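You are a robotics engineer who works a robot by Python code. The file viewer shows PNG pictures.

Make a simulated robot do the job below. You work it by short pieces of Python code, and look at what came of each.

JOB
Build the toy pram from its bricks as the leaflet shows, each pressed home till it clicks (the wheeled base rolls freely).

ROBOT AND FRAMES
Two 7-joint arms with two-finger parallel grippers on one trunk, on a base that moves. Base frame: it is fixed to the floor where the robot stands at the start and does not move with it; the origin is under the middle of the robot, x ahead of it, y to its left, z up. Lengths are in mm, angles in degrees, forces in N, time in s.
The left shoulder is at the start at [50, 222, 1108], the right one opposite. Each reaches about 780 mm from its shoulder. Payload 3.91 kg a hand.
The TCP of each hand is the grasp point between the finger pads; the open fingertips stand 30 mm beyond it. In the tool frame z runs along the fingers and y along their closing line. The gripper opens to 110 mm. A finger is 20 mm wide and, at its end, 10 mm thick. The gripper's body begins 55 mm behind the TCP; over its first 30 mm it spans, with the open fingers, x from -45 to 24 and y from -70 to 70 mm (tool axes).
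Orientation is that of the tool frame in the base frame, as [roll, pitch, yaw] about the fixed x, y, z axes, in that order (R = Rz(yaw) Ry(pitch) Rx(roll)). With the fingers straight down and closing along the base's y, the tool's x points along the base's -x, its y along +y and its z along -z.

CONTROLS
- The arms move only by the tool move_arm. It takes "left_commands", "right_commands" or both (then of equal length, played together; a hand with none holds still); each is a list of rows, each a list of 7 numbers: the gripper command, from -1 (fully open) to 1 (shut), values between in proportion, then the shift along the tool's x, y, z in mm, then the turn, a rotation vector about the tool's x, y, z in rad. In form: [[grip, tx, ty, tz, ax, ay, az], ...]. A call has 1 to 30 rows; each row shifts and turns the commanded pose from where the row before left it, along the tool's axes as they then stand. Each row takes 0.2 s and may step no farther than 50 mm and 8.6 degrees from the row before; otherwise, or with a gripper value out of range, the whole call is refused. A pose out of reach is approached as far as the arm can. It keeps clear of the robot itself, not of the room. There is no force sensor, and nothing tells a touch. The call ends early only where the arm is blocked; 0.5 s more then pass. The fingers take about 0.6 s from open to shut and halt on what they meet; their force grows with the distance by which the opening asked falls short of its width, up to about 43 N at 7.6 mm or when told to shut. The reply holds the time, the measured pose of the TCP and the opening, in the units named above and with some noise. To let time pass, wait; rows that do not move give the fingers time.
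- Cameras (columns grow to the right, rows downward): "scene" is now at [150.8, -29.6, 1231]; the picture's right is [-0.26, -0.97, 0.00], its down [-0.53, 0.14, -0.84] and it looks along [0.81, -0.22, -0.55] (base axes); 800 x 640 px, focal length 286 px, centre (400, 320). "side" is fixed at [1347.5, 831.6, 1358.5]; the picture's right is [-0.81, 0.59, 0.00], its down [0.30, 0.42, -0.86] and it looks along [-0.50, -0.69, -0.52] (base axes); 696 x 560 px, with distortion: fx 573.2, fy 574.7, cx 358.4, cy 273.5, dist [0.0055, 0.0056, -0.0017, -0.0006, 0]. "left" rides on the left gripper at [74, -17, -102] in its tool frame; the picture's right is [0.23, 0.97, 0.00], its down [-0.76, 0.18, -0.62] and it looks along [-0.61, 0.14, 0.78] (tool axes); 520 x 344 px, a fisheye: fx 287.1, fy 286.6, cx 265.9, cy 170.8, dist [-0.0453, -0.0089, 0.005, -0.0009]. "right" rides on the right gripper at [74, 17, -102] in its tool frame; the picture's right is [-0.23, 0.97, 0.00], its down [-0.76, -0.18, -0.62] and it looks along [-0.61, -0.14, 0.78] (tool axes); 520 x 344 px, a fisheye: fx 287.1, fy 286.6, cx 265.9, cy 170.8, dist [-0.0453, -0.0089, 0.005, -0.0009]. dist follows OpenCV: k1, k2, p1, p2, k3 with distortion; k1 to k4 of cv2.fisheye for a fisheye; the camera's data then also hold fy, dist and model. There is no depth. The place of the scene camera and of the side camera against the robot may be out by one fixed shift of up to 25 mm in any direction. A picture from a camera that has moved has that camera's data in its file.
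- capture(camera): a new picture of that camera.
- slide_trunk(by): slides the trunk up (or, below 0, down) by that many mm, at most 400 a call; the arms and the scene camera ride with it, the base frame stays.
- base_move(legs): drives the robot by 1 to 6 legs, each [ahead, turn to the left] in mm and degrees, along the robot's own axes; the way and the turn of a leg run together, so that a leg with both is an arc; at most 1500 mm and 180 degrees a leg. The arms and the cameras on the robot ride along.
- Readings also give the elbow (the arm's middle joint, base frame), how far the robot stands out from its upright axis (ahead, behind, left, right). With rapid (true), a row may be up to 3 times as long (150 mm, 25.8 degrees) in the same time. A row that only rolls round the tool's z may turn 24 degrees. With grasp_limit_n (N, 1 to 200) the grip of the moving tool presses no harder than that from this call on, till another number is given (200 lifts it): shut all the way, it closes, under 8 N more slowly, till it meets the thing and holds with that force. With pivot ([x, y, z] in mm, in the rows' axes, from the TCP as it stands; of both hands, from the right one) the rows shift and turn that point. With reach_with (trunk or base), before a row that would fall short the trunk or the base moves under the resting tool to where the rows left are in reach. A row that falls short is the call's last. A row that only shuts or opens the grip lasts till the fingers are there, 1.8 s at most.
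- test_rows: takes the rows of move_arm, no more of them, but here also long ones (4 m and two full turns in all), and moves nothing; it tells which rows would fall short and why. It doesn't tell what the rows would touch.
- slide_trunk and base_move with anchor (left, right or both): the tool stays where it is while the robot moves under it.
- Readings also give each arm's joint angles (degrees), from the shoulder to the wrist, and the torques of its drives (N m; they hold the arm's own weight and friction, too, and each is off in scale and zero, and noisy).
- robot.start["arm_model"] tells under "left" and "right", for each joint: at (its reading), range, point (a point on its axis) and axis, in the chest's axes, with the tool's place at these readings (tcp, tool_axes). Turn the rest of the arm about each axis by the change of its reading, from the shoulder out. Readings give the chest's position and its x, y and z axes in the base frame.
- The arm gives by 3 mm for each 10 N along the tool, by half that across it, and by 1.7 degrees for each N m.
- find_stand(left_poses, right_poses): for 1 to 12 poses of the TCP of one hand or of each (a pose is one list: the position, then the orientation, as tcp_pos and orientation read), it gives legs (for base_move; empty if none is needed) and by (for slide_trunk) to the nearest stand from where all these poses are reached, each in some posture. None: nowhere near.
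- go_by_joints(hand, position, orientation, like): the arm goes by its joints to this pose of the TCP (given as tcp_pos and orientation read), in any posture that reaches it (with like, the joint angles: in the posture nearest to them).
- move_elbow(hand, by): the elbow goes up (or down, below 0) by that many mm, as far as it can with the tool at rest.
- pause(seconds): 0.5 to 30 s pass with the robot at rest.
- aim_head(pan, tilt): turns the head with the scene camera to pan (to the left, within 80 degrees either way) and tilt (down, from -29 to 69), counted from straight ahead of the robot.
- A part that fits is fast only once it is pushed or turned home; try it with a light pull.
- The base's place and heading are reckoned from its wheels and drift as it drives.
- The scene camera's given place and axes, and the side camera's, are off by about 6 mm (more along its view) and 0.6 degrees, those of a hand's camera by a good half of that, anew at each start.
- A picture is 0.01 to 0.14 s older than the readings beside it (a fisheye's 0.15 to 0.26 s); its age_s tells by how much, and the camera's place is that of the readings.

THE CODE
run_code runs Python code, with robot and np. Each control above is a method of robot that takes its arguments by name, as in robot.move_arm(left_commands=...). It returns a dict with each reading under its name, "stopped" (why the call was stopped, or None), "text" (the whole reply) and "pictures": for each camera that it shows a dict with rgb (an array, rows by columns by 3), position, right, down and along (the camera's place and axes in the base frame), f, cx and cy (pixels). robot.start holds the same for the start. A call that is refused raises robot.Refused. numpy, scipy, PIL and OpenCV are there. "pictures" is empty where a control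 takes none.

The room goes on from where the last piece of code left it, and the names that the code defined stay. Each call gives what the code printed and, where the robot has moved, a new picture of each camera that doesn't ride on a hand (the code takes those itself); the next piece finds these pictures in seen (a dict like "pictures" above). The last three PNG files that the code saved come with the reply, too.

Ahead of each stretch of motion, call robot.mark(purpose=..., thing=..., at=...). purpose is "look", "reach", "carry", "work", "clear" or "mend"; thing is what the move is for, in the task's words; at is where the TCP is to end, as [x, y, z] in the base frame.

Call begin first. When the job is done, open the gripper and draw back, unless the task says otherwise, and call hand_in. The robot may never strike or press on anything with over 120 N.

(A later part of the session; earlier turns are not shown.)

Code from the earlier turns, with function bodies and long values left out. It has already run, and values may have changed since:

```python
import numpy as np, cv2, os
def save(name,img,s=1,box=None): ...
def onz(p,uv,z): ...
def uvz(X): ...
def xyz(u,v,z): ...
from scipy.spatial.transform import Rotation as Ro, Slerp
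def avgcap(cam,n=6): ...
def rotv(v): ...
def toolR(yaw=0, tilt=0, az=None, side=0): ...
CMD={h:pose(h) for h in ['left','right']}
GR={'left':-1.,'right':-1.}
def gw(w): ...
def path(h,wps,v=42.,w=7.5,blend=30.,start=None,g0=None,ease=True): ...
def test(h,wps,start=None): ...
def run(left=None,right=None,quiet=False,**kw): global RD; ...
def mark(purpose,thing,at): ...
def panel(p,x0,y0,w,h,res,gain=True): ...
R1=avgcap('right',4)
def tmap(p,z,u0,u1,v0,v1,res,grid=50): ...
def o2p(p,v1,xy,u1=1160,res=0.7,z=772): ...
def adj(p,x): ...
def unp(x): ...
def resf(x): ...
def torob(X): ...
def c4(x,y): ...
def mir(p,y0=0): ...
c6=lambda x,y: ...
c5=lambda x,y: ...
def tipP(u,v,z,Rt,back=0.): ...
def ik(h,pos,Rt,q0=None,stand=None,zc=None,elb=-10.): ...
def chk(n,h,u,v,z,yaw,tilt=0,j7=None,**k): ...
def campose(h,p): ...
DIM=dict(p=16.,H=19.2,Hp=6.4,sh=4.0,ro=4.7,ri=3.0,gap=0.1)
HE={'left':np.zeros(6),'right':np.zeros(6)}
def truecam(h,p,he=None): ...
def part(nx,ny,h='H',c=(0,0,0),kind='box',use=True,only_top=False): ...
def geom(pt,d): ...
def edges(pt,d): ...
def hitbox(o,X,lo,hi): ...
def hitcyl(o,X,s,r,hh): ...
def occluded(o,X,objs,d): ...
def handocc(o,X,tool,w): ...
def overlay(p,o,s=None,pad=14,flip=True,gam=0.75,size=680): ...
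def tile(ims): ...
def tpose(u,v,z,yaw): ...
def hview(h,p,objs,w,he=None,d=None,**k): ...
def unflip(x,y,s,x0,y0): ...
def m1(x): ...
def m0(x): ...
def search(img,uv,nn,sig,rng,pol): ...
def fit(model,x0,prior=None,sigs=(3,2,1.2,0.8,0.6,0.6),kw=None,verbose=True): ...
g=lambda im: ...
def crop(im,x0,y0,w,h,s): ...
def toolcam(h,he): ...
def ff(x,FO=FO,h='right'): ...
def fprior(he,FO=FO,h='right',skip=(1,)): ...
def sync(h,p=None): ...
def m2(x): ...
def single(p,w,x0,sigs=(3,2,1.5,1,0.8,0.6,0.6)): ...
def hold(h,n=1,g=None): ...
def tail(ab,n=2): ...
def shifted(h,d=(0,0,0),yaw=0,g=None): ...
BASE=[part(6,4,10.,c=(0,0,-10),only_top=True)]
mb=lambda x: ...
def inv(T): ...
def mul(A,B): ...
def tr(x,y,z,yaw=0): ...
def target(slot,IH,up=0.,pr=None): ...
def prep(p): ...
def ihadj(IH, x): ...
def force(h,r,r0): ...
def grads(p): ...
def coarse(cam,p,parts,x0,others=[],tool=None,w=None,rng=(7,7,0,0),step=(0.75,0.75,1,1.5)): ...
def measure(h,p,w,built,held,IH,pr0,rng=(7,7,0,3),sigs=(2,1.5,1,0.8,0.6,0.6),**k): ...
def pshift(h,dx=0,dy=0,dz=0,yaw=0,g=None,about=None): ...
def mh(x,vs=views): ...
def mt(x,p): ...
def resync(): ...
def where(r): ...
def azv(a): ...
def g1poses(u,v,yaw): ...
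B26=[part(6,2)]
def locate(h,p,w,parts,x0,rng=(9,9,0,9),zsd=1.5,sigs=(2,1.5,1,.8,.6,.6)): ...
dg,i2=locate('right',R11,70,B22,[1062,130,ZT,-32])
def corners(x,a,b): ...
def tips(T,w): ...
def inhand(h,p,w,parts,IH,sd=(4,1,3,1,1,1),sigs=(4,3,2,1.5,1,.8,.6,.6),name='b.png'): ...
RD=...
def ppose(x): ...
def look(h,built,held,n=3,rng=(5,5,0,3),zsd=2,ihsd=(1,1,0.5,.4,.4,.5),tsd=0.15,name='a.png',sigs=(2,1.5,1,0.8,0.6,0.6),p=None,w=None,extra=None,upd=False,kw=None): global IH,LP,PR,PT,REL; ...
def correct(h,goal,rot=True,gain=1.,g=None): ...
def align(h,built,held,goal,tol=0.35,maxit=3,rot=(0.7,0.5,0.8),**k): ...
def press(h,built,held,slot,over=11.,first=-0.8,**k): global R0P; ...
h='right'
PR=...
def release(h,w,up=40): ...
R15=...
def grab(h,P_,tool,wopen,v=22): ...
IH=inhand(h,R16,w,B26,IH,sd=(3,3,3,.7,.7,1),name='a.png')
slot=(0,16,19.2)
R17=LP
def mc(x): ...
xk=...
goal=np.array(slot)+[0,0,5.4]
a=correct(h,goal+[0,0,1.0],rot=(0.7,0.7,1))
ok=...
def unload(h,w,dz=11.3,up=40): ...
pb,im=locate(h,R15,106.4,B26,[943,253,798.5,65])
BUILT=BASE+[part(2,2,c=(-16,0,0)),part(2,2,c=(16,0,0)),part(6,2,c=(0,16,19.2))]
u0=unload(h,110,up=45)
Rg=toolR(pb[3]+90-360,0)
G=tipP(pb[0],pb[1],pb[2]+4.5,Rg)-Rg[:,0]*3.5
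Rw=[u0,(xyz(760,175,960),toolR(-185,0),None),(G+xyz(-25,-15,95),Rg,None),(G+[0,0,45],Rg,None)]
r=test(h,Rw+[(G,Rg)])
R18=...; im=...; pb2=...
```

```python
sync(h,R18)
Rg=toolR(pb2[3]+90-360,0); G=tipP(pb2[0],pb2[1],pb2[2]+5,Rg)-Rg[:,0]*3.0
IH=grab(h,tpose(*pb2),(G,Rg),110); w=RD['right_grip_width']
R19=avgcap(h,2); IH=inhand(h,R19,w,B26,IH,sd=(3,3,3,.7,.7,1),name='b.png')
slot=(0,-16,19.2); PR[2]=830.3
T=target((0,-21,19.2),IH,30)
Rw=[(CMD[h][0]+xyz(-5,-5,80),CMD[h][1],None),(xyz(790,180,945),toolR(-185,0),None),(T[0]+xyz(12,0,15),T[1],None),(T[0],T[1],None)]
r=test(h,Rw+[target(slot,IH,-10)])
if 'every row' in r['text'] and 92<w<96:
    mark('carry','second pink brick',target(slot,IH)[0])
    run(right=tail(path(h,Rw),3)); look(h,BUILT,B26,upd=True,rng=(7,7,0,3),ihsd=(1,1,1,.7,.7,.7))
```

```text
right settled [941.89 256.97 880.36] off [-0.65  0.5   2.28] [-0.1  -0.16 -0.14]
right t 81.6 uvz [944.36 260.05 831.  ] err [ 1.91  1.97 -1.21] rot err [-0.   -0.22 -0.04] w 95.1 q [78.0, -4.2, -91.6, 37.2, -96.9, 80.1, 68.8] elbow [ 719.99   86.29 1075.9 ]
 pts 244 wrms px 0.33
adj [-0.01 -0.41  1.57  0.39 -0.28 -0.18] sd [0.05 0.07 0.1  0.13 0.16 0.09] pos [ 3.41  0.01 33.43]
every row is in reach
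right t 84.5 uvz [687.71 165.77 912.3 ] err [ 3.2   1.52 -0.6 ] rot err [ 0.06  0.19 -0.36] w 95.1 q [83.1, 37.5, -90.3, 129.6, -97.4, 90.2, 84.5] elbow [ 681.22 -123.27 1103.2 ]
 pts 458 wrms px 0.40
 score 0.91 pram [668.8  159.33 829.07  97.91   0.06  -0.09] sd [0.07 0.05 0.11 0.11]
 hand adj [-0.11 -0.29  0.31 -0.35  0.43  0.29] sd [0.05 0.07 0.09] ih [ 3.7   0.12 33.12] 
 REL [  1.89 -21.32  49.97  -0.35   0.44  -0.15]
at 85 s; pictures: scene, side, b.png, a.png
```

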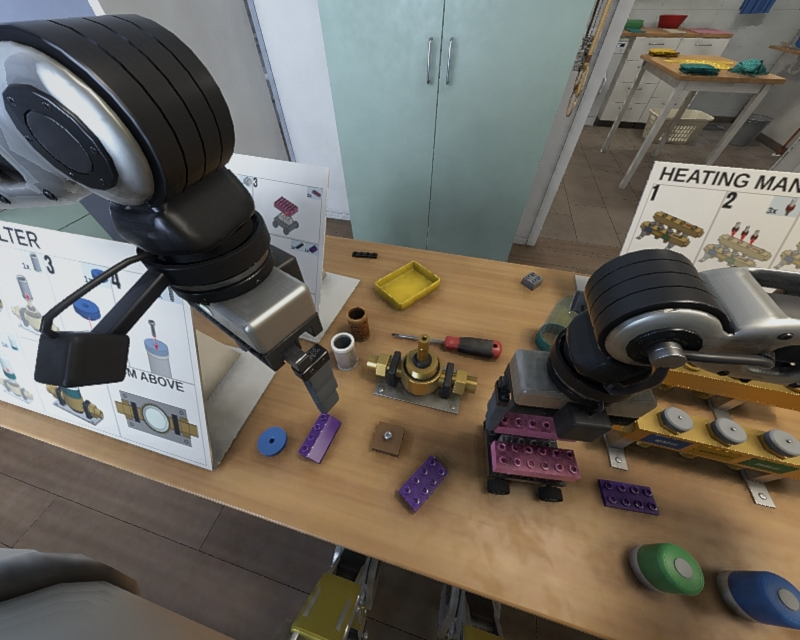

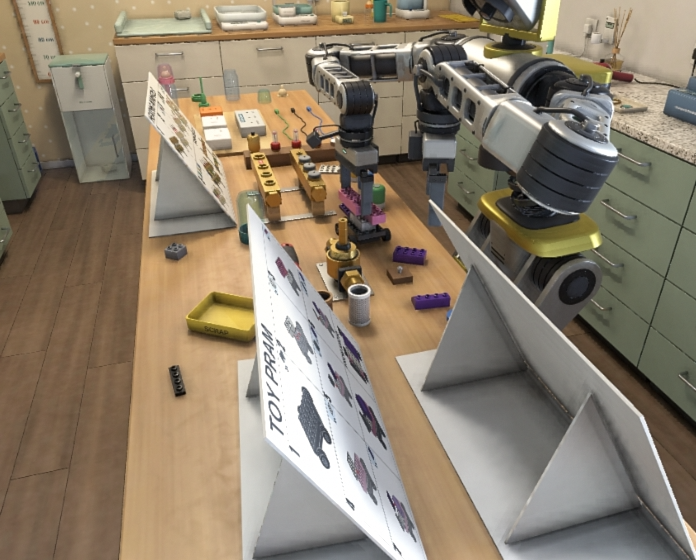

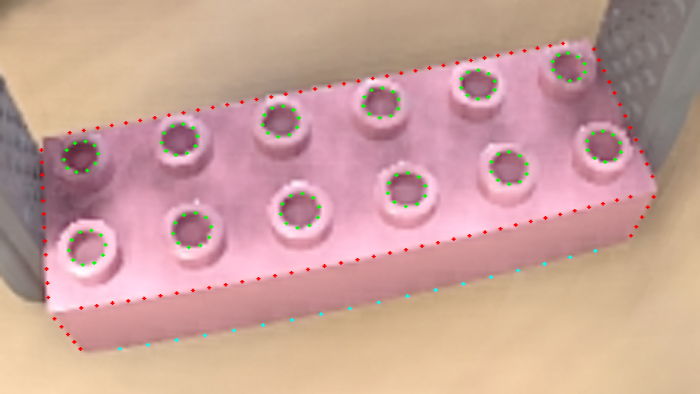

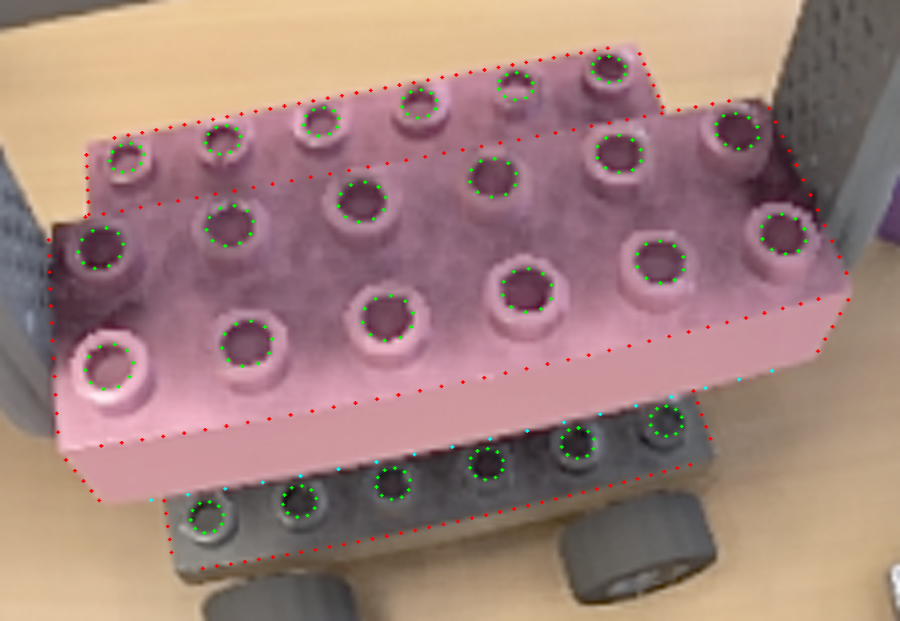

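```python
goal=np.array(slot)+[0,0,5.4]
a=correct(h,goal+[0,-3,1.0],rot=(0.7,0.7,1))
run(right=tail(path(h,[a],v=12),3)); look(h,BUILT,B26,upd=True)
ok=align(h,BUILT,B26,goal+[0,-0.15,0],maxit=3,tol=0.4); print(ok)
if ok:
    mark('work','second pink brick',target(slot,IH)[0])
    ok=press(h,BUILT,B26,slot,ihsd=(1,1,0.7,1,.4,.5)); print(ok)
```

```text
right t 86.0 uvz [684.92 162.87 888.7 ] err [2.28 0.97 0.15] rot err [-0.22 -0.09  0.19] w 95.1 q [80.1, 37.9, -92.9, 129.5, -102.0, 88.3, 84.0] elbow [ 676.45 -125.07 1092.3 ]
 pts 423 wrms px 0.32
 score 0.84 pram [669.29 159.24 829.86  98.16   0.31   0.04] sd [0.07 0.05 0.09 0.09]
 hand adj [-0.01 -0.    0.01  0.    0.03  0.  ] sd [0.04 0.07 0.08] ih [ 3.7   0.14 33.11] 
 REL [  0.22 -18.09  24.96  -0.6    0.31   0.15]
right t 86.9 uvz [683.85 162.28 888.8 ] err [2.85 0.93 0.58] rot err [ 0.12 -0.06  0.32] w 95.1 q [80.0, 38.3, -92.6, 129.8, -101.4, 88.1, 83.7] elbow [ 673.88 -128.   1092.4 ]
 pts 490 wrms px 0.34
 score 0.89 pram [670.14 159.08 830.49  98.05  -0.06  -0.01] sd [0.07 0.04 0.08 0.09]
 hand adj [ 0.04 -0.01  0.03  0.01 -0.11 -0.06] sd [0.05 0.07 0.08] ih [ 3.71  0.1  33.08] 
 REL [  0.34 -15.83  25.38   0.41  -0.25   0.2 ]
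right t 87.8 uvz [682.44 159.98 887.4 ] err [ 1.25 -1.14 -0.02] rot err [ 0.01  0.21 -0.03] w 95.1 q [79.9, 38.5, -92.7, 129.7, -101.6, 88.0, 84.0] elbow [ 670.9  -127.67 1090.8 ]
 pts 464 wrms px 0.32
 score 0.90 pram [670.36 158.69 829.79  97.63   0.24   0.13] sd [0.07 0.05 0.08 0.09]
 hand adj [ 0.01 -0.    0.05  0.04 -0.    0.  ] sd [0.05 0.07 0.08] ih [ 3.71  0.12 33.07] 
 REL [  0.37 -15.93  24.59   0.11  -0.11   0.15]
right t 88.7 uvz [682.35 159.95 887.4 ] err [ 0.93 -0.88 -0.03] rot err [0.05 0.3  0.09] w 95.1 q [79.9, 38.5, -92.7, 129.7, -101.6, 88.0, 84.0] elbow [ 674.63 -125.93 1092.4 ]
 pts 464 wrms px 0.32
 score 0.90 pram [670.38 158.7  829.82  97.58   0.26   0.11] sd [0.07 0.05 0.08 0.09]
 hand adj [ 0.   -0.    0.01  0.    0.02  0.01] sd [0.04 0.07 0.08] ih [ 3.71  0.13 33.11] 
 REL [  0.38 -15.89  24.52   0.04  -0.08   0.21]
False
at 89 s; pictures: scene, side, a.png
```

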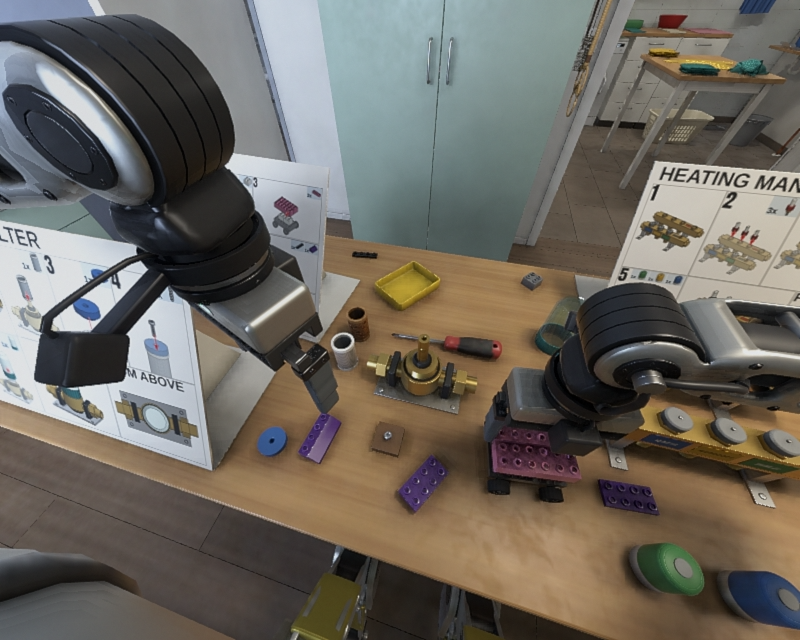

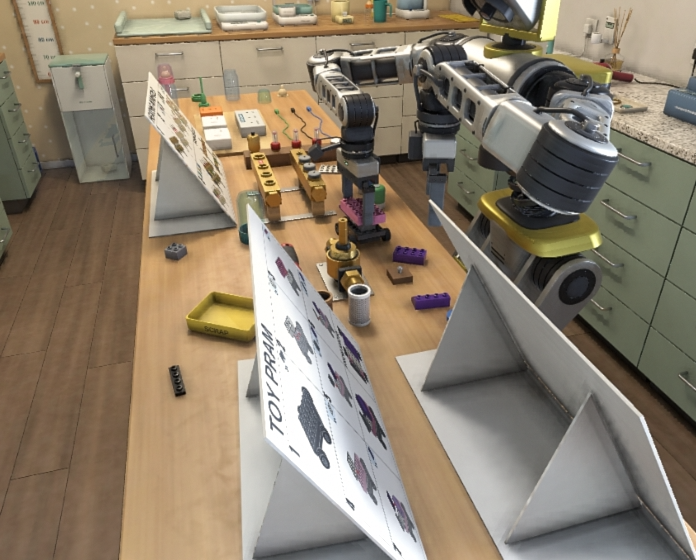

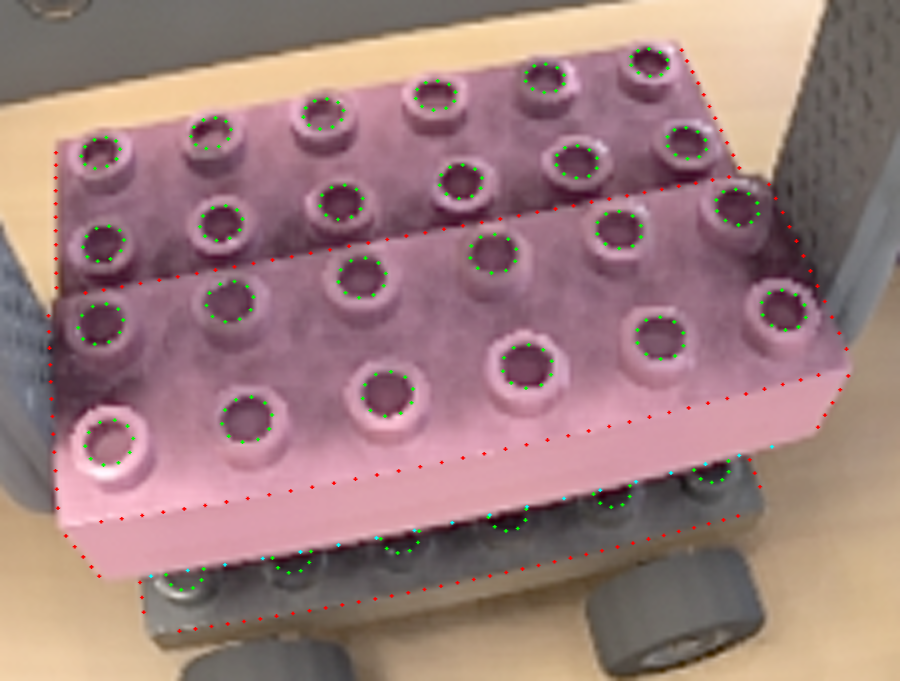

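```python
mark('work','second pink brick',target(slot,IH)[0])
ok=press(h,BUILT,B26,slot,ihsd=(1,1,0.7,1,.4,.5)); print(ok)
```

```text
right t 89.6 uvz [682.19 161.59 883.7 ] err [0.62 1.12 2.39] rot err [0.15 0.31 0.22] w 95.1 q [79.4, 38.6, -93.0, 129.5, -102.3, 87.6, 83.7] elbow [ 673.17 -127.19 1088.2 ]
F [ 0.7  -0.33 -7.74]
 pts 428 wrms px 0.37
 score 0.81 pram [668.41 158.74 829.31  97.5    0.15   0.06] sd [0.07 0.05 0.08 0.1 ]
 hand adj [ 0.05 -0.03 -0.02 -0.1  -0.12 -0.05] sd [0.04 0.07 0.08] ih [ 3.74  0.08 33.13] 
 REL [ -0.06 -16.24  22.18  -0.05  -0.28   0.21]
right t 90.9 uvz [684.06 162.89 882.6 ] err [ 2.49  2.42 12.29] rot err [-0.02  0.08  0.22] w 95.1 q [81.5, 38.0, -94.3, 129.4, -101.1, 86.9, 84.5] elbow [ 674.   -122.65 1092.3 ]
F [  2.68   0.89 -28.68]
 pts 436 wrms px 0.39
 score 0.62 pram [668.35 160.72 830.83  97.55  -0.34  -0.02] sd [0.08 0.06 0.09 0.1 ]
 hand adj [ 0.05 -0.18 -0.15 -0.55 -0.12 -0.07] sd [0.05 0.08 0.09] ih [ 3.88  0.08 33.26] 
 REL [ -0.11 -16.42  19.23  -0.23   0.09   0.14]
True
at 91 s; pictures: scene, side, a.png
```

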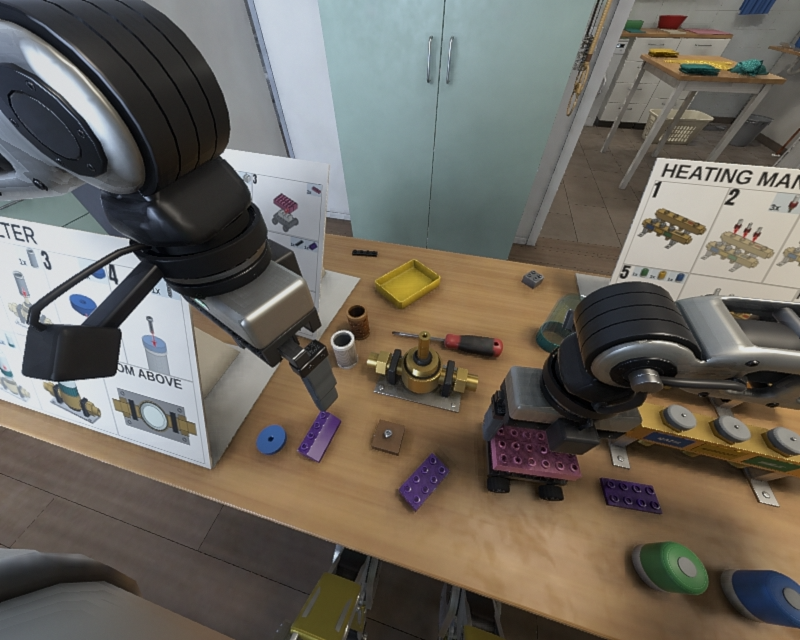

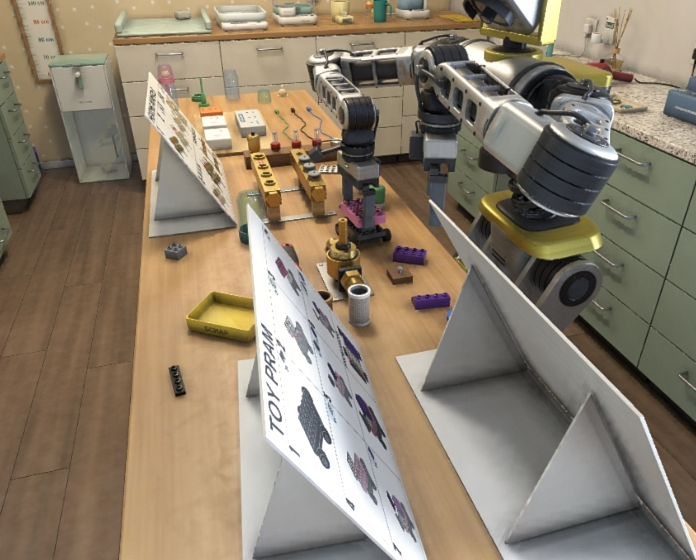

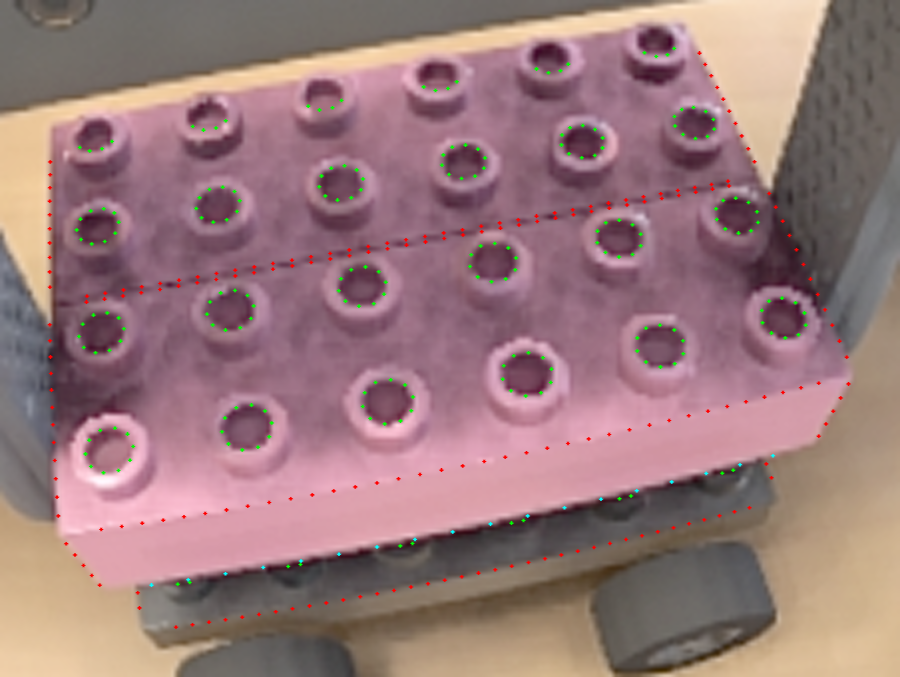

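```python
T1=truecam('right',R1)
print(uvz(onz(T1,[unflip(*q,2.5,0,0) for q in [(1101,650),(1146,648),(1153,722),(1104,724)]],804)))
print('bar',uvz(onz(T1,[unflip(*q,2.5,0,0) for q in [(1075,450),(1205,727),(1228,715)]],798)))
print('yellow',uvz(onz(T1,unflip(1110,765,2.5,0,0),854)))
WP=[part(3,4,'Hp')]
save('a.png',tmap(T1,804,540,800,-380,-100,0.35))
```

```text
[[ 681.03 -242.32  804.  ]
 [ 663.54 -291.46  804.  ]
 [ 602.53 -266.63  804.  ]
 [ 623.8  -216.09  804.  ]]
bar [[ 866.8  -332.64  798.  ]
 [ 568.84 -330.94  798.  ]
 [ 563.74 -366.79  798.  ]]
yellow [[ 594.46 -168.5   854.  ]]
at 91 s; pictures: a.png
```

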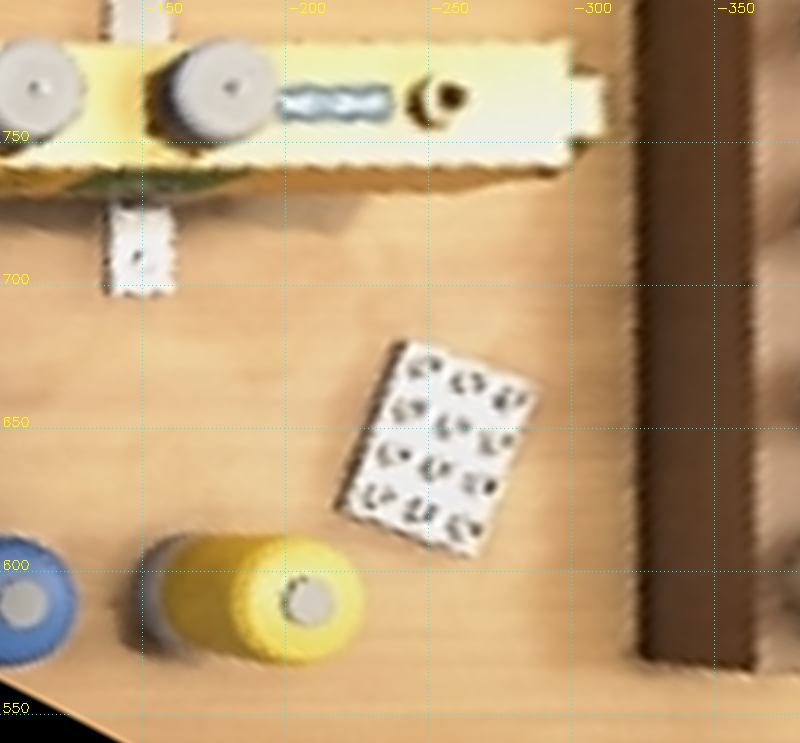

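```python
BUILT=BASE+[part(4,2,c=(0,0,0)),part(6,4,c=(0,0,19.2))]
mark('clear','second pink brick',CMD[h][0]+[0,0,50])
u0=unload(h,110,up=45)
wp0=[643,-254,798,69]
Rg=toolR(-111,0); G=tipP(643,-254,799.5,Rg)
Rw=[u0,(xyz(705,60,975),toolR(-150,0),gw(100)),(xyz(680,-140,975),toolR(-125,0),gw(85)),(G+xyz(3,15,95),Rg,gw(80)),(G+[0,0,45],Rg,gw(80))]
r=test(h,Rw+[(G,Rg)])
if 'every row' in r['text']:
    mark('reach','white plate',G)
    run(right=tail(path(h,Rw),3))
    R20=avgcap(h,3); save('a.png',R20['rgb'][::-1,::-1].copy(),2)
    wp,im=locate(h,R20,80,WP,wp0); save('b.png',im)
```

```text
right t 92.0 uvz [685.84 160.87 881.6 ] err [ 4.27  0.39 -0.01] rot err [-0.03  0.18  0.22] w 109.8 q [81.5, 38.2, -94.3, 129.5, -101.1, 87.0, 84.3] elbow [ 677.24 -126.7  1091.6 ]
every row is in reach
right t 95.7 uvz [ 645.76 -255.29  874.2 ] err [ 2.76 -1.29 -0.3 ] rot err [0.04 0.09 0.  ] w 79.6 q [81.5, 106.7, -95.4, 109.3, -92.1, 76.5, -66.2] elbow [ 366.21 -249.25 1132.7 ]
[ 641.99 -253.75  798.9    69.84] sd [0.05 0.06 0.15 0.08] score 0.96
at 96 s; pictures: scene, side, a.png, b.png
```

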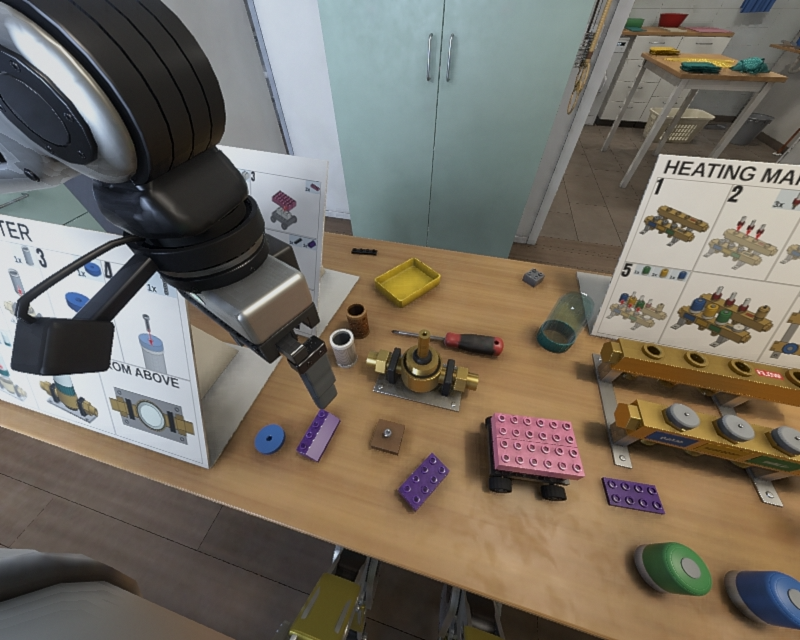

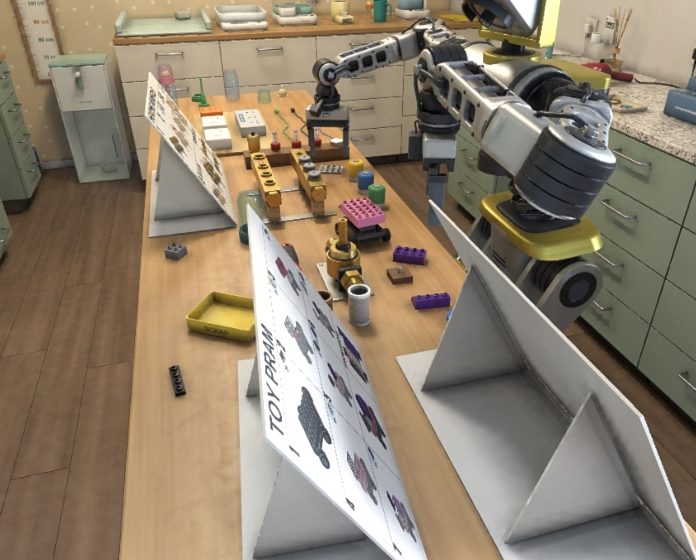

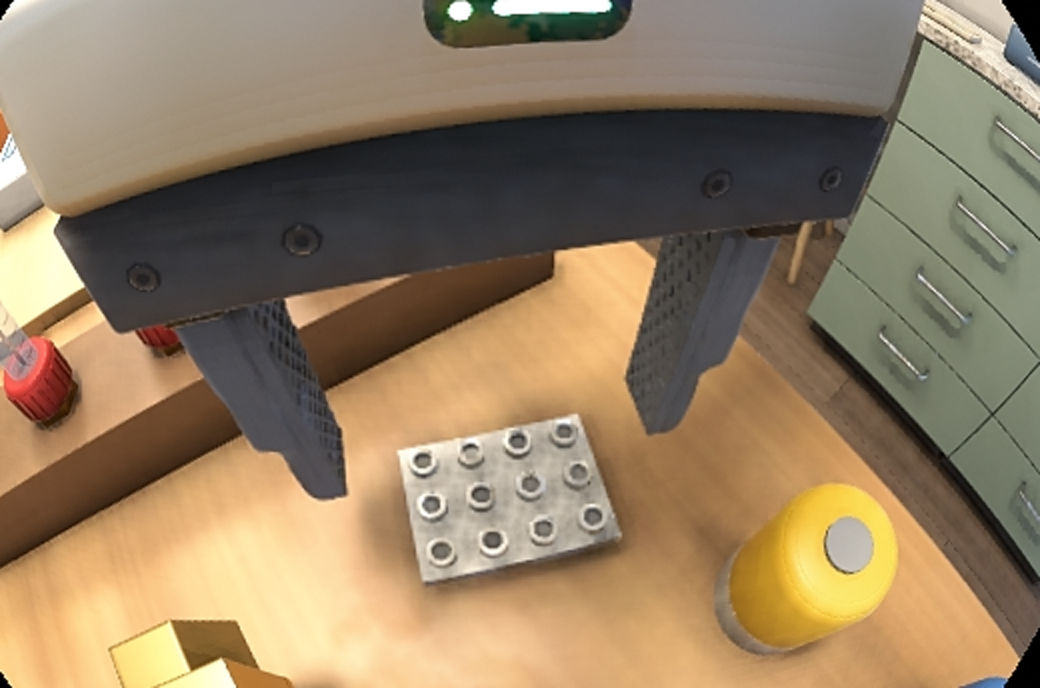

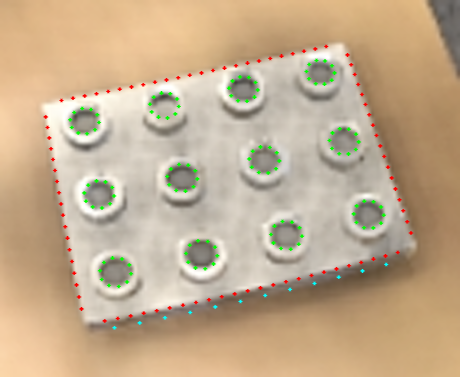

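```python
sync(h,R20)
Rg=toolR(wp[3]-180,0); G=tipP(wp[0],wp[1],wp[2]+5,Rg)
run(right=tail(path(h,[(G,Rg,gw(76))],v=20),3))
R21=avgcap(h,3)
def rel_in_tool(h,p,w,parts,x0,**k):
    x,im=locate(h,p,w,parts,x0,rng=(5,5,0,3),zsd=3,**k); T_=mul(inv(campose(h,p)),tpose(*x)); print('in tool',T_[0],np.degrees(Ro.from_matrix(np.diag([1.,-1,-1])@T_[1]).as_rotvec())); return x,T_,im
x,T_,im=rel_in_tool(h,R21,76,WP,wp)
xx,sd,o=fit(lambda y:[hview(h,R21,[(WP,tpose(y[0],y[1],y[2]-y[4],y[3]))],76,d=dict(DIM,Hp=y[4]))],np.r_[x[:2],x[2]+6.4,x[3],6.4],sigs=(1.5,1,.7)); print(xx,sd)
save('a.png',overlay(R21,o[0],size=1100,pad=30))
```

```text
right settled [ 644.76 -255.96  874.16] off [ 1.76 -1.96 -0.34] [0.15 0.17 0.04]
right t 97.2 uvz [ 642.97 -253.41  835.  ] err [0.98 0.34 1.1 ] rot err [-0.22 -0.02 -0.04] w 76.6 q [77.9, 104.7, -100.3, 108.4, -94.5, 68.2, -65.4] elbow [ 377.24 -254.05 1132.  ]
[ 641.05 -253.19  798.93   69.98] sd [0.04 0.05 0.1  0.07] score 0.96
in tool [-0.73 -0.17 36.71] [ 0.06 -0.27  0.14]
 pts 216 wrms px 0.25
[ 641.06 -253.17  805.35   69.98    6.13] [0.04 0.05 0.1  0.07 0.22]
at 97 s; pictures: scene, side, a.png
```

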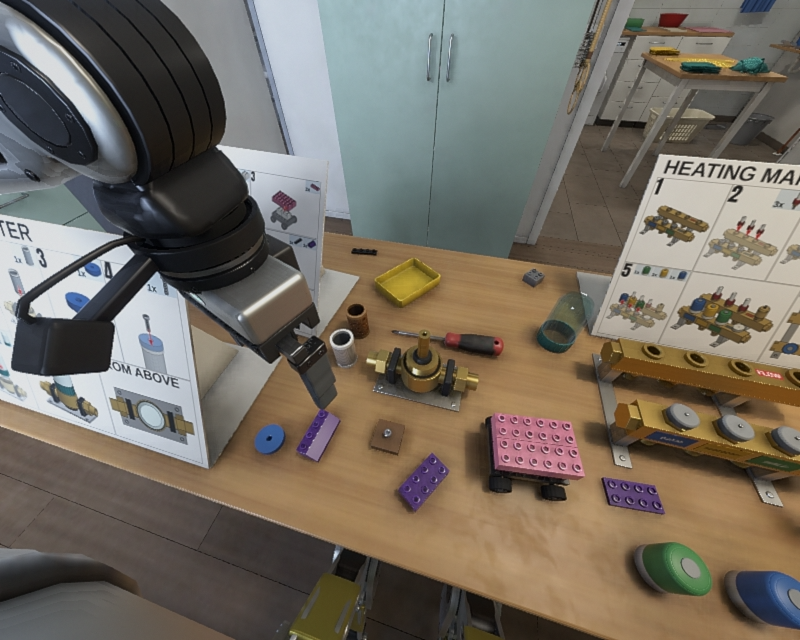

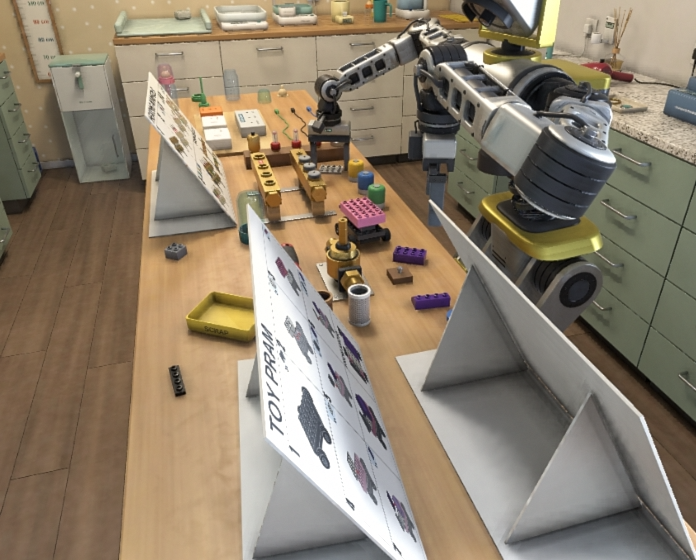

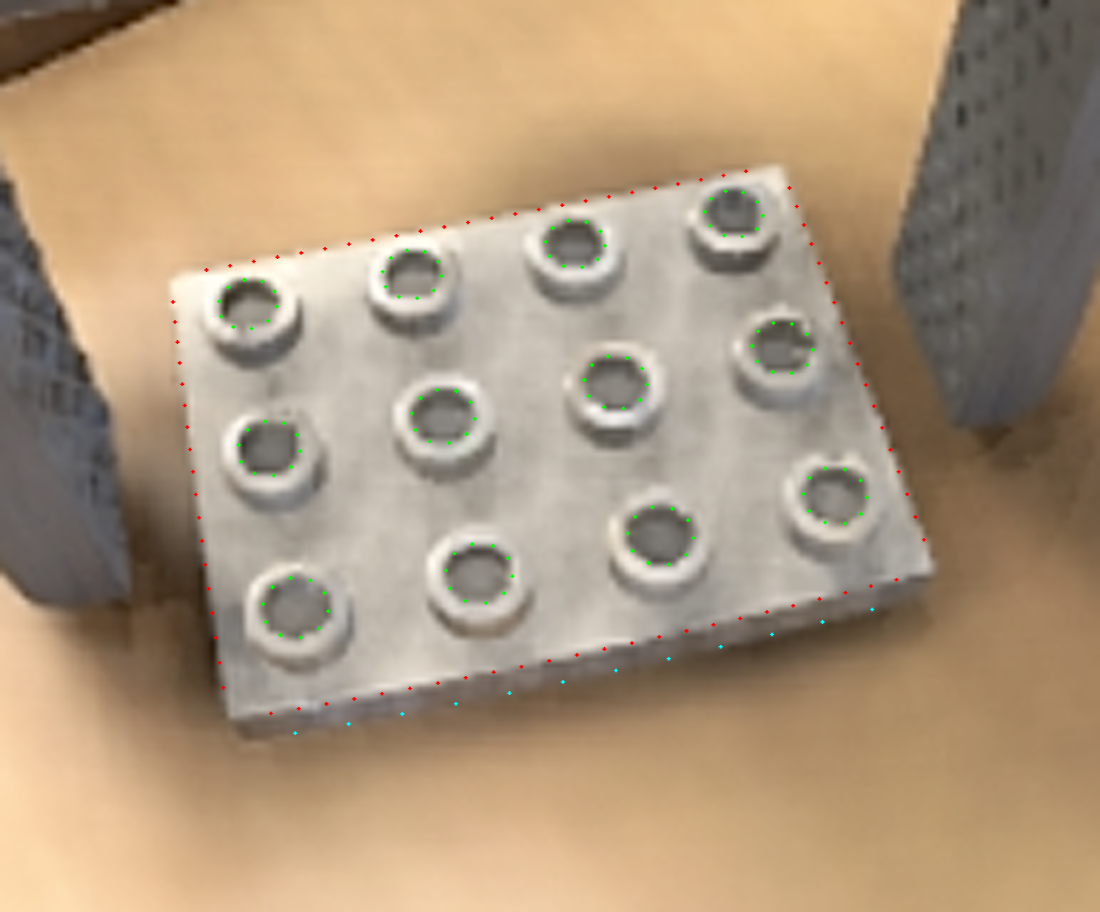

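```python
def toolshift(h,d,g=None): return (CMD[h][0]+CMD[h][1]@np.array(d,float),CMD[h][1],GR[h] if g is None else g)
a=toolshift(h,(T_[0][0],T_[0][1],T_[0][2]-31.1))
run(right=[a,a,a,(a[0],a[1],1.)]); w=RD['right_grip_width']
R22=avgcap(h,2); IH=inhand(h,R22,w,WP,(np.array([0,0,31.1]),T_[1]),sd=(2,2,2,.5,.5,1),sigs=(3,2,1.5,1,.8,.6),name='b.png')
slot=(-8,0,38.4); PR=np.array([669,159.5,830.3,97.6])
T=target(slot,IH,22)
Rw=[(CMD[h][0]+xyz(3,5,120),CMD[h][1],None),(xyz(680,-110,975),toolR(-102,0),None),(xyz(695,50,970),toolR(-90,0),None),(T[0]+[0,0,18],T[1],None),(T[0],T[1],None)]
r=test(h,Rw+[target(slot,IH,-15)])
if 'every row' in r['text'] and 61<w<65 and IH[0][2]<33:
    mark('carry','white plate',target(slot,IH)[0])
    run(right=tail(path(h,Rw),3)); look(h,BUILT,WP,upd=True,rng=(7,7,0,3),ihsd=(1,1,1,.7,.7,.7))
```

```text
right t 98.7 uvz [ 642.6  -252.05  830.6 ] err [1.02 2.32 2.31] rot err [-0.16 -0.15 -0.04] w 62.7 q [77.4, 104.4, -100.8, 108.2, -94.7, 67.1, -65.2] elbow [ 376.27 -253.12 1134.5 ]
 pts 216 wrms px 0.26
adj [-1.14 -0.14 -0.82 -0.15 -0.28  0.06] sd [0.08 0.04 0.12 0.17 0.15 0.09] pos [-1.13  0.14 31.92]
every row is in reach
right t 102.4 uvz [669.04 152.9  921.  ] err [-0.75 -0.09 -1.61] rot err [-0.13 -0.21 -0.11] w 62.7 q [84.7, 39.6, -89.0, 134.2, -94.6, 91.9, -2.6] elbow [ 675.2  -132.94 1107.9 ]
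 pts 402 wrms px 0.30
 score 0.80 pram [670.87 157.83 830.08  97.67   0.15  -0.01] sd [0.17 0.06 0.19 0.09]
 hand adj [-0.34  0.11 -0.58  0.05 -0.02 -0.13] sd [0.09 0.03 0.13] ih [-1.46  0.03 32.51] 
 REL [-6.61  3.41 59.46 -0.2   0.23 -0.26]
at 102 s; pictures: scene, side, b.png, a.png
```

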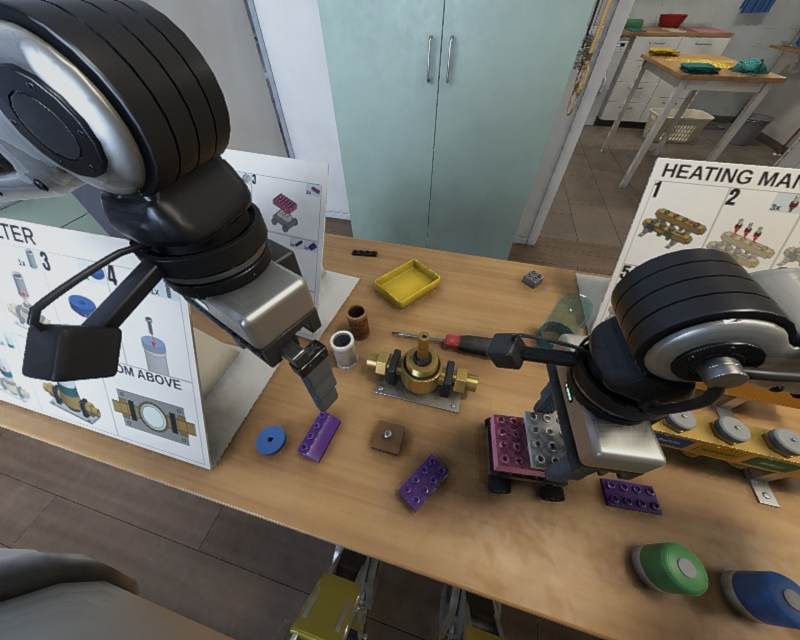

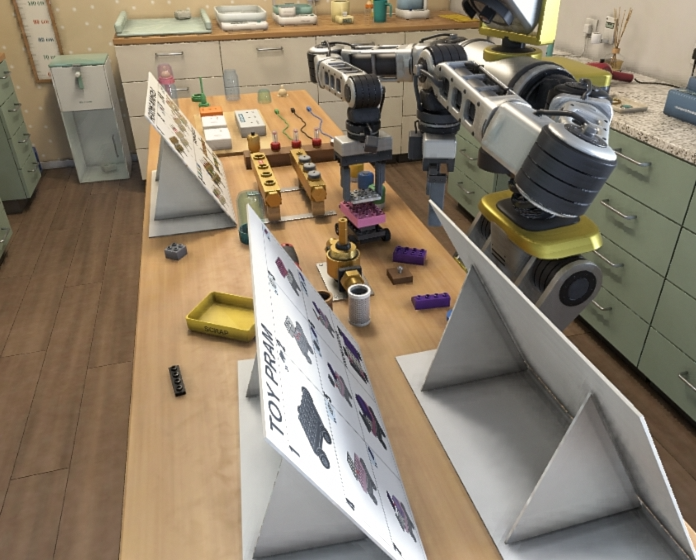

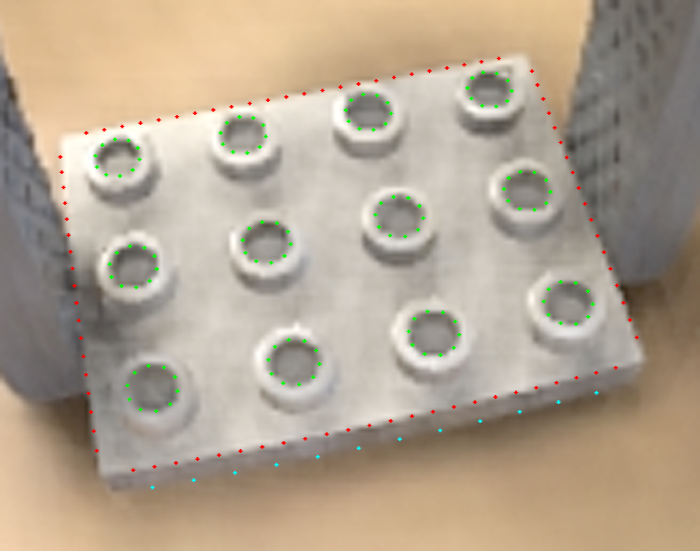

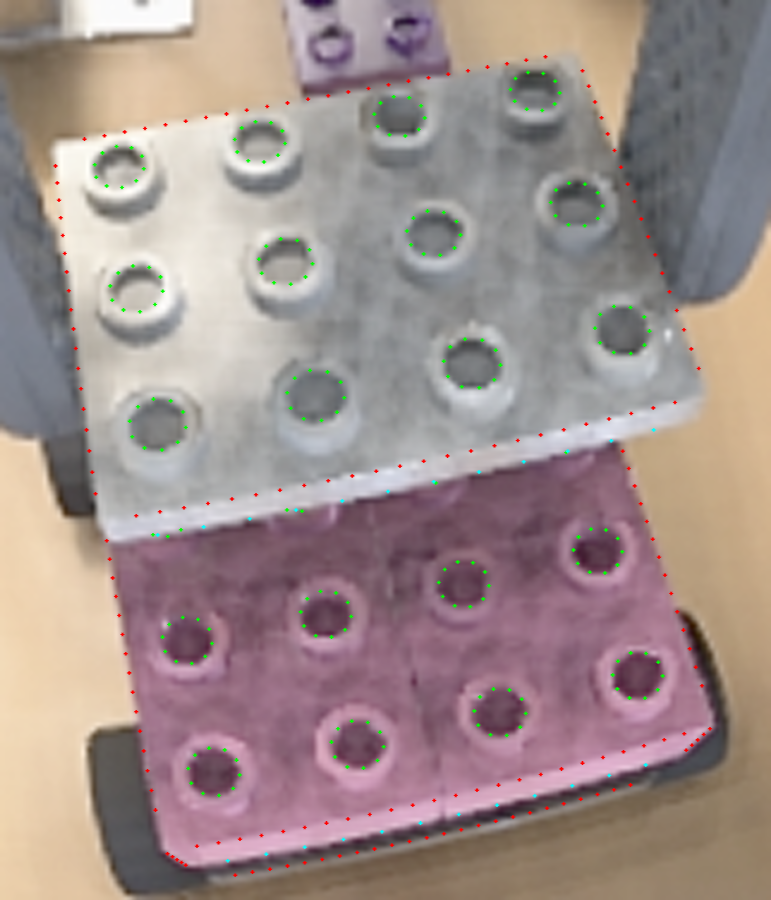

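```python
goal=np.array(slot)+[0,0,5.4]
a=correct(h,goal+[0,0,1.5],rot=(0.7,0.7,1))
run(right=tail(path(h,[a],v=10),3)); look(h,BUILT,WP,upd=True)
ok=np.hypot(*(REL[:2]-goal[:2]))<0.4 or align(h,BUILT,WP,goal,maxit=3,tol=0.4); print(ok)
if ok:
    mark('work','white plate',target(slot,IH)[0])
    ok=press(h,BUILT,WP,slot,ihsd=(1,1,1,.4,1,.5)); print(ok)
```

```text
right t 103.7 uvz [674.06 153.09 908.3 ] err [ 0.63  1.11 -0.16] rot err [-0.38 -0.28  0.03] w 62.7 q [83.1, 39.7, -90.4, 133.1, -97.2, 90.9, -4.2] elbow [ 671.64 -133.35 1100.7 ]
 pts 438 wrms px 0.32
 score 0.93 pram [670.99 157.35 830.6   97.66   0.07  -0.  ] sd [0.1  0.05 0.09 0.05]
 hand adj [-0.02  0.01 -0.    0.02  0.15  0.03] sd [0.09 0.03 0.13] ih [-1.49  0.03 32.52] 
 REL [-7.87 -1.33 46.17 -0.1   0.39  0.27]
right t 104.6 uvz [673.24 153.01 905.4 ] err [ 1.04  1.44 -0.69] rot err [ 0.02 -0.2   0.15] w 62.7 q [82.6, 40.0, -90.6, 133.3, -97.8, 90.3, -4.3] elbow [ 669.78 -137.09 1097.5 ]
 pts 458 wrms px 0.35
 score 0.94 pram [670.96 158.29 830.21  97.48   0.22  -0.09] sd [0.13 0.05 0.08 0.05]
 hand adj [ 0.05  0.    0.06  0.04  0.01 -0.  ] sd [0.09 0.03 0.12] ih [-1.44  0.02 32.46] 
 REL [-6.94  0.11 43.17 -0.16 -0.15  0.32]
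right t 105.5 uvz [672.51 153.28 906.  ] err [ 0.    2.7  -0.72] rot err [ 0.01 -0.31  0.  ] w 62.7 q [82.7, 40.2, -90.5, 133.3, -97.6, 90.4, -4.0] elbow [ 670.1  -135.91 1098.4 ]
 pts 449 wrms px 0.34
 score 0.93 pram [671.55 157.87 829.18  97.54   0.14   0.07] sd [0.12 0.05 0.09 0.05]
 hand adj [0.04 0.   0.06 0.05 0.01 0.02] sd [0.08 0.03 0.12] ih [-1.45  0.03 32.46] 
 REL [-7.97 -0.18 44.24 -0.02 -0.13 -0.23]
True
right t 106.4 uvz [672.79 153.7  903.1 ] err [0.46 3.17 3.02] rot err [ 0.12 -0.39 -0.13] w 62.7 q [82.3, 40.2, -90.7, 133.3, -98.2, 90.1, -4.0] elbow [ 669.18 -133.9  1096.6 ]
F [ 0.83  1.19 -9.87]
 pts 458 wrms px 0.39
 score 0.93 pram [672.32 159.04 830.43  97.21  -0.03   0.01] sd [0.09 0.05 0.09 0.05]
 hand adj [ 0.03 -0.    0.03  0.07  0.03  0.02] sd [0.09 0.03 0.12] ih [-1.46  0.03 32.49] 
 REL [-8.14 -0.04 41.55  0.17 -0.13  0.1 ]
right t 107.7 uvz [672.06 153.65 900.6 ] err [-0.27  3.12 11.52] rot err [ 0.24 -0.58 -0.03] w 62.7 q [81.7, 40.1, -91.1, 133.2, -99.1, 89.8, -4.1] elbow [ 669.33 -133.43 1093.5 ]
F [  2.79   1.23 -29.87]
 pts 453 wrms px 0.31
 score 0.95 pram [671.56 160.21 830.21  97.3   -0.04  -0.04] sd [0.09 0.05 0.08 0.05]
 hand adj [ 0.15 -0.01  0.2   0.03  0.47  0.01] sd [0.08 0.03 0.12] ih [-1.34  0.04 32.32] 
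 REL [-8.02 -0.02 38.32 -0.18  0.25  0.09]
True
at 108 s; pictures: scene, side, a.png
```

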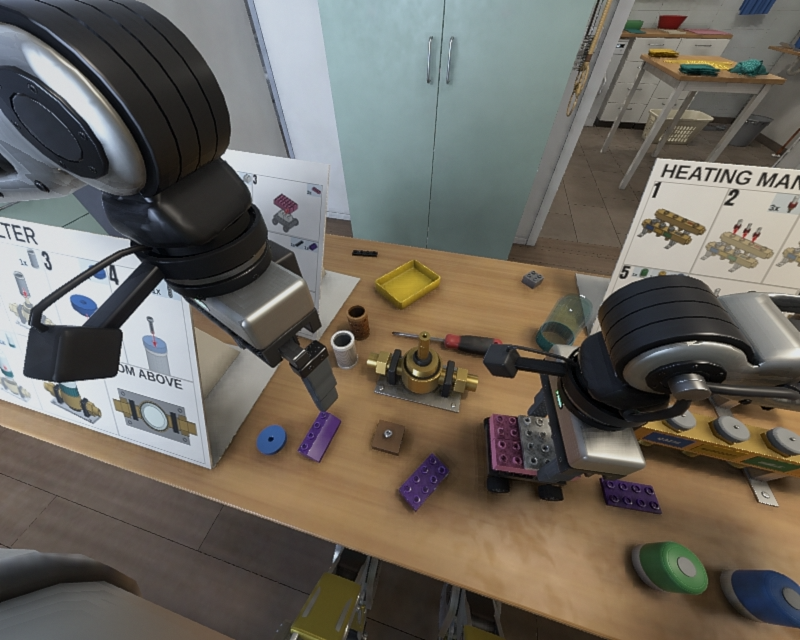

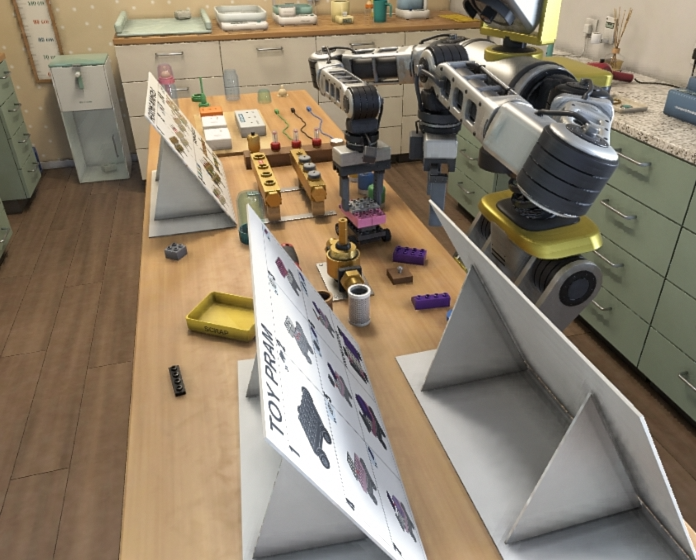

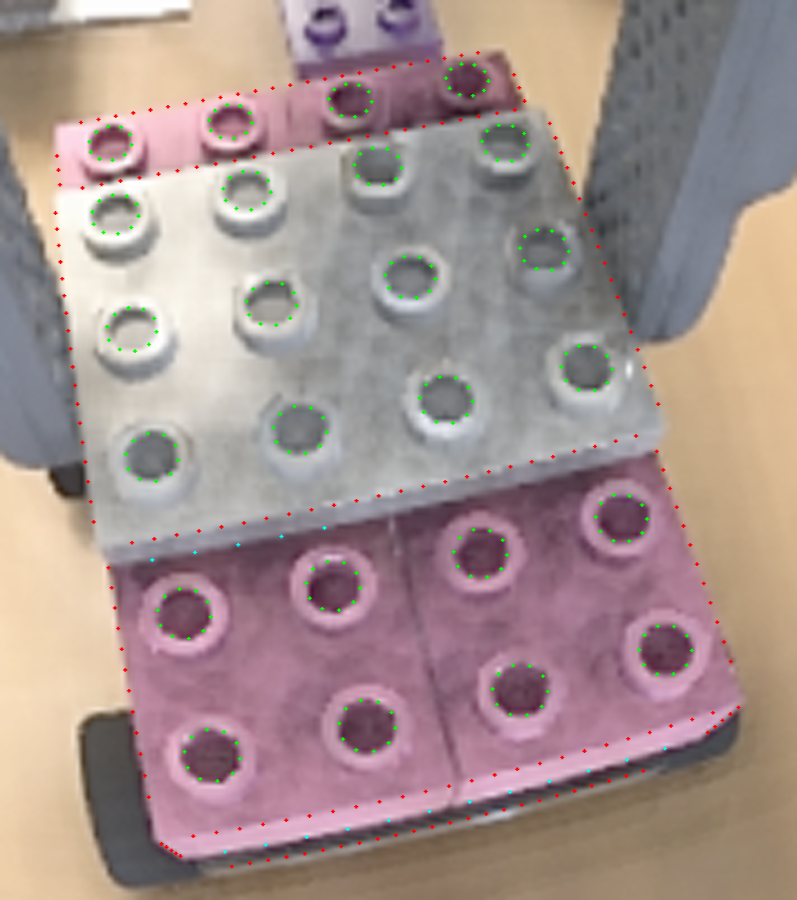

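```python
BUILT=BUILT+[part(3,4,'Hp',c=(-8,0,38.4))]
mark('clear','white plate',CMD[h][0]+[0,0,50])
u0=unload(h,78,up=35)
Rg=toolR(dg[3]-90,-10); G=tipP(dg[0],dg[1],806.5,Rg)
Rw=[u0,(xyz(800,85,990),toolR(-122,-5),gw(54))]
r=test(h,Rw)
if 'every row' in r['text']:
    mark('reach','dark grey brick',G)
    run(right=path(h,Rw))
    r=robot.base_move(legs=[[0,12]]); RD=r; where(r); resync()
    Rw=[(G+xyz(-70,15,150),Rg,None),(G-Rg[:,2]*45,Rg,None)]
    r=test(h,Rw+[(G,Rg)])
```

```text
right t 108.8 uvz [672.51 152.96 900.5 ] err [0.19 2.44 0.12] rot err [ 0.04  0.2  -0.03] w 77.4 q [81.8, 40.0, -90.8, 132.6, -98.1, 90.0, -4.5] elbow [ 670.04 -139.01 1095.5 ]
every row is in reach
right t 111.1 uvz [800.56  85.86 989.3 ] err [ 0.56  0.86 -0.7 ] rot err [ 0.03 -0.14 -0.31] w 53.6 q [89.6, 49.3, -80.9, 111.3, -87.5, 93.3, 4.5] elbow [ 637.49 -169.63 1136.4 ]
stand [383.18 263.63] heading 12.1 chest [ 380.3   263.35 1134.4 ] L [ 592.85  489.68 1016.6 ] R [827.61 175.74 988.4 ] stopped None t 112.4
every row is in reach
at 112 s; pictures: scene, side
```

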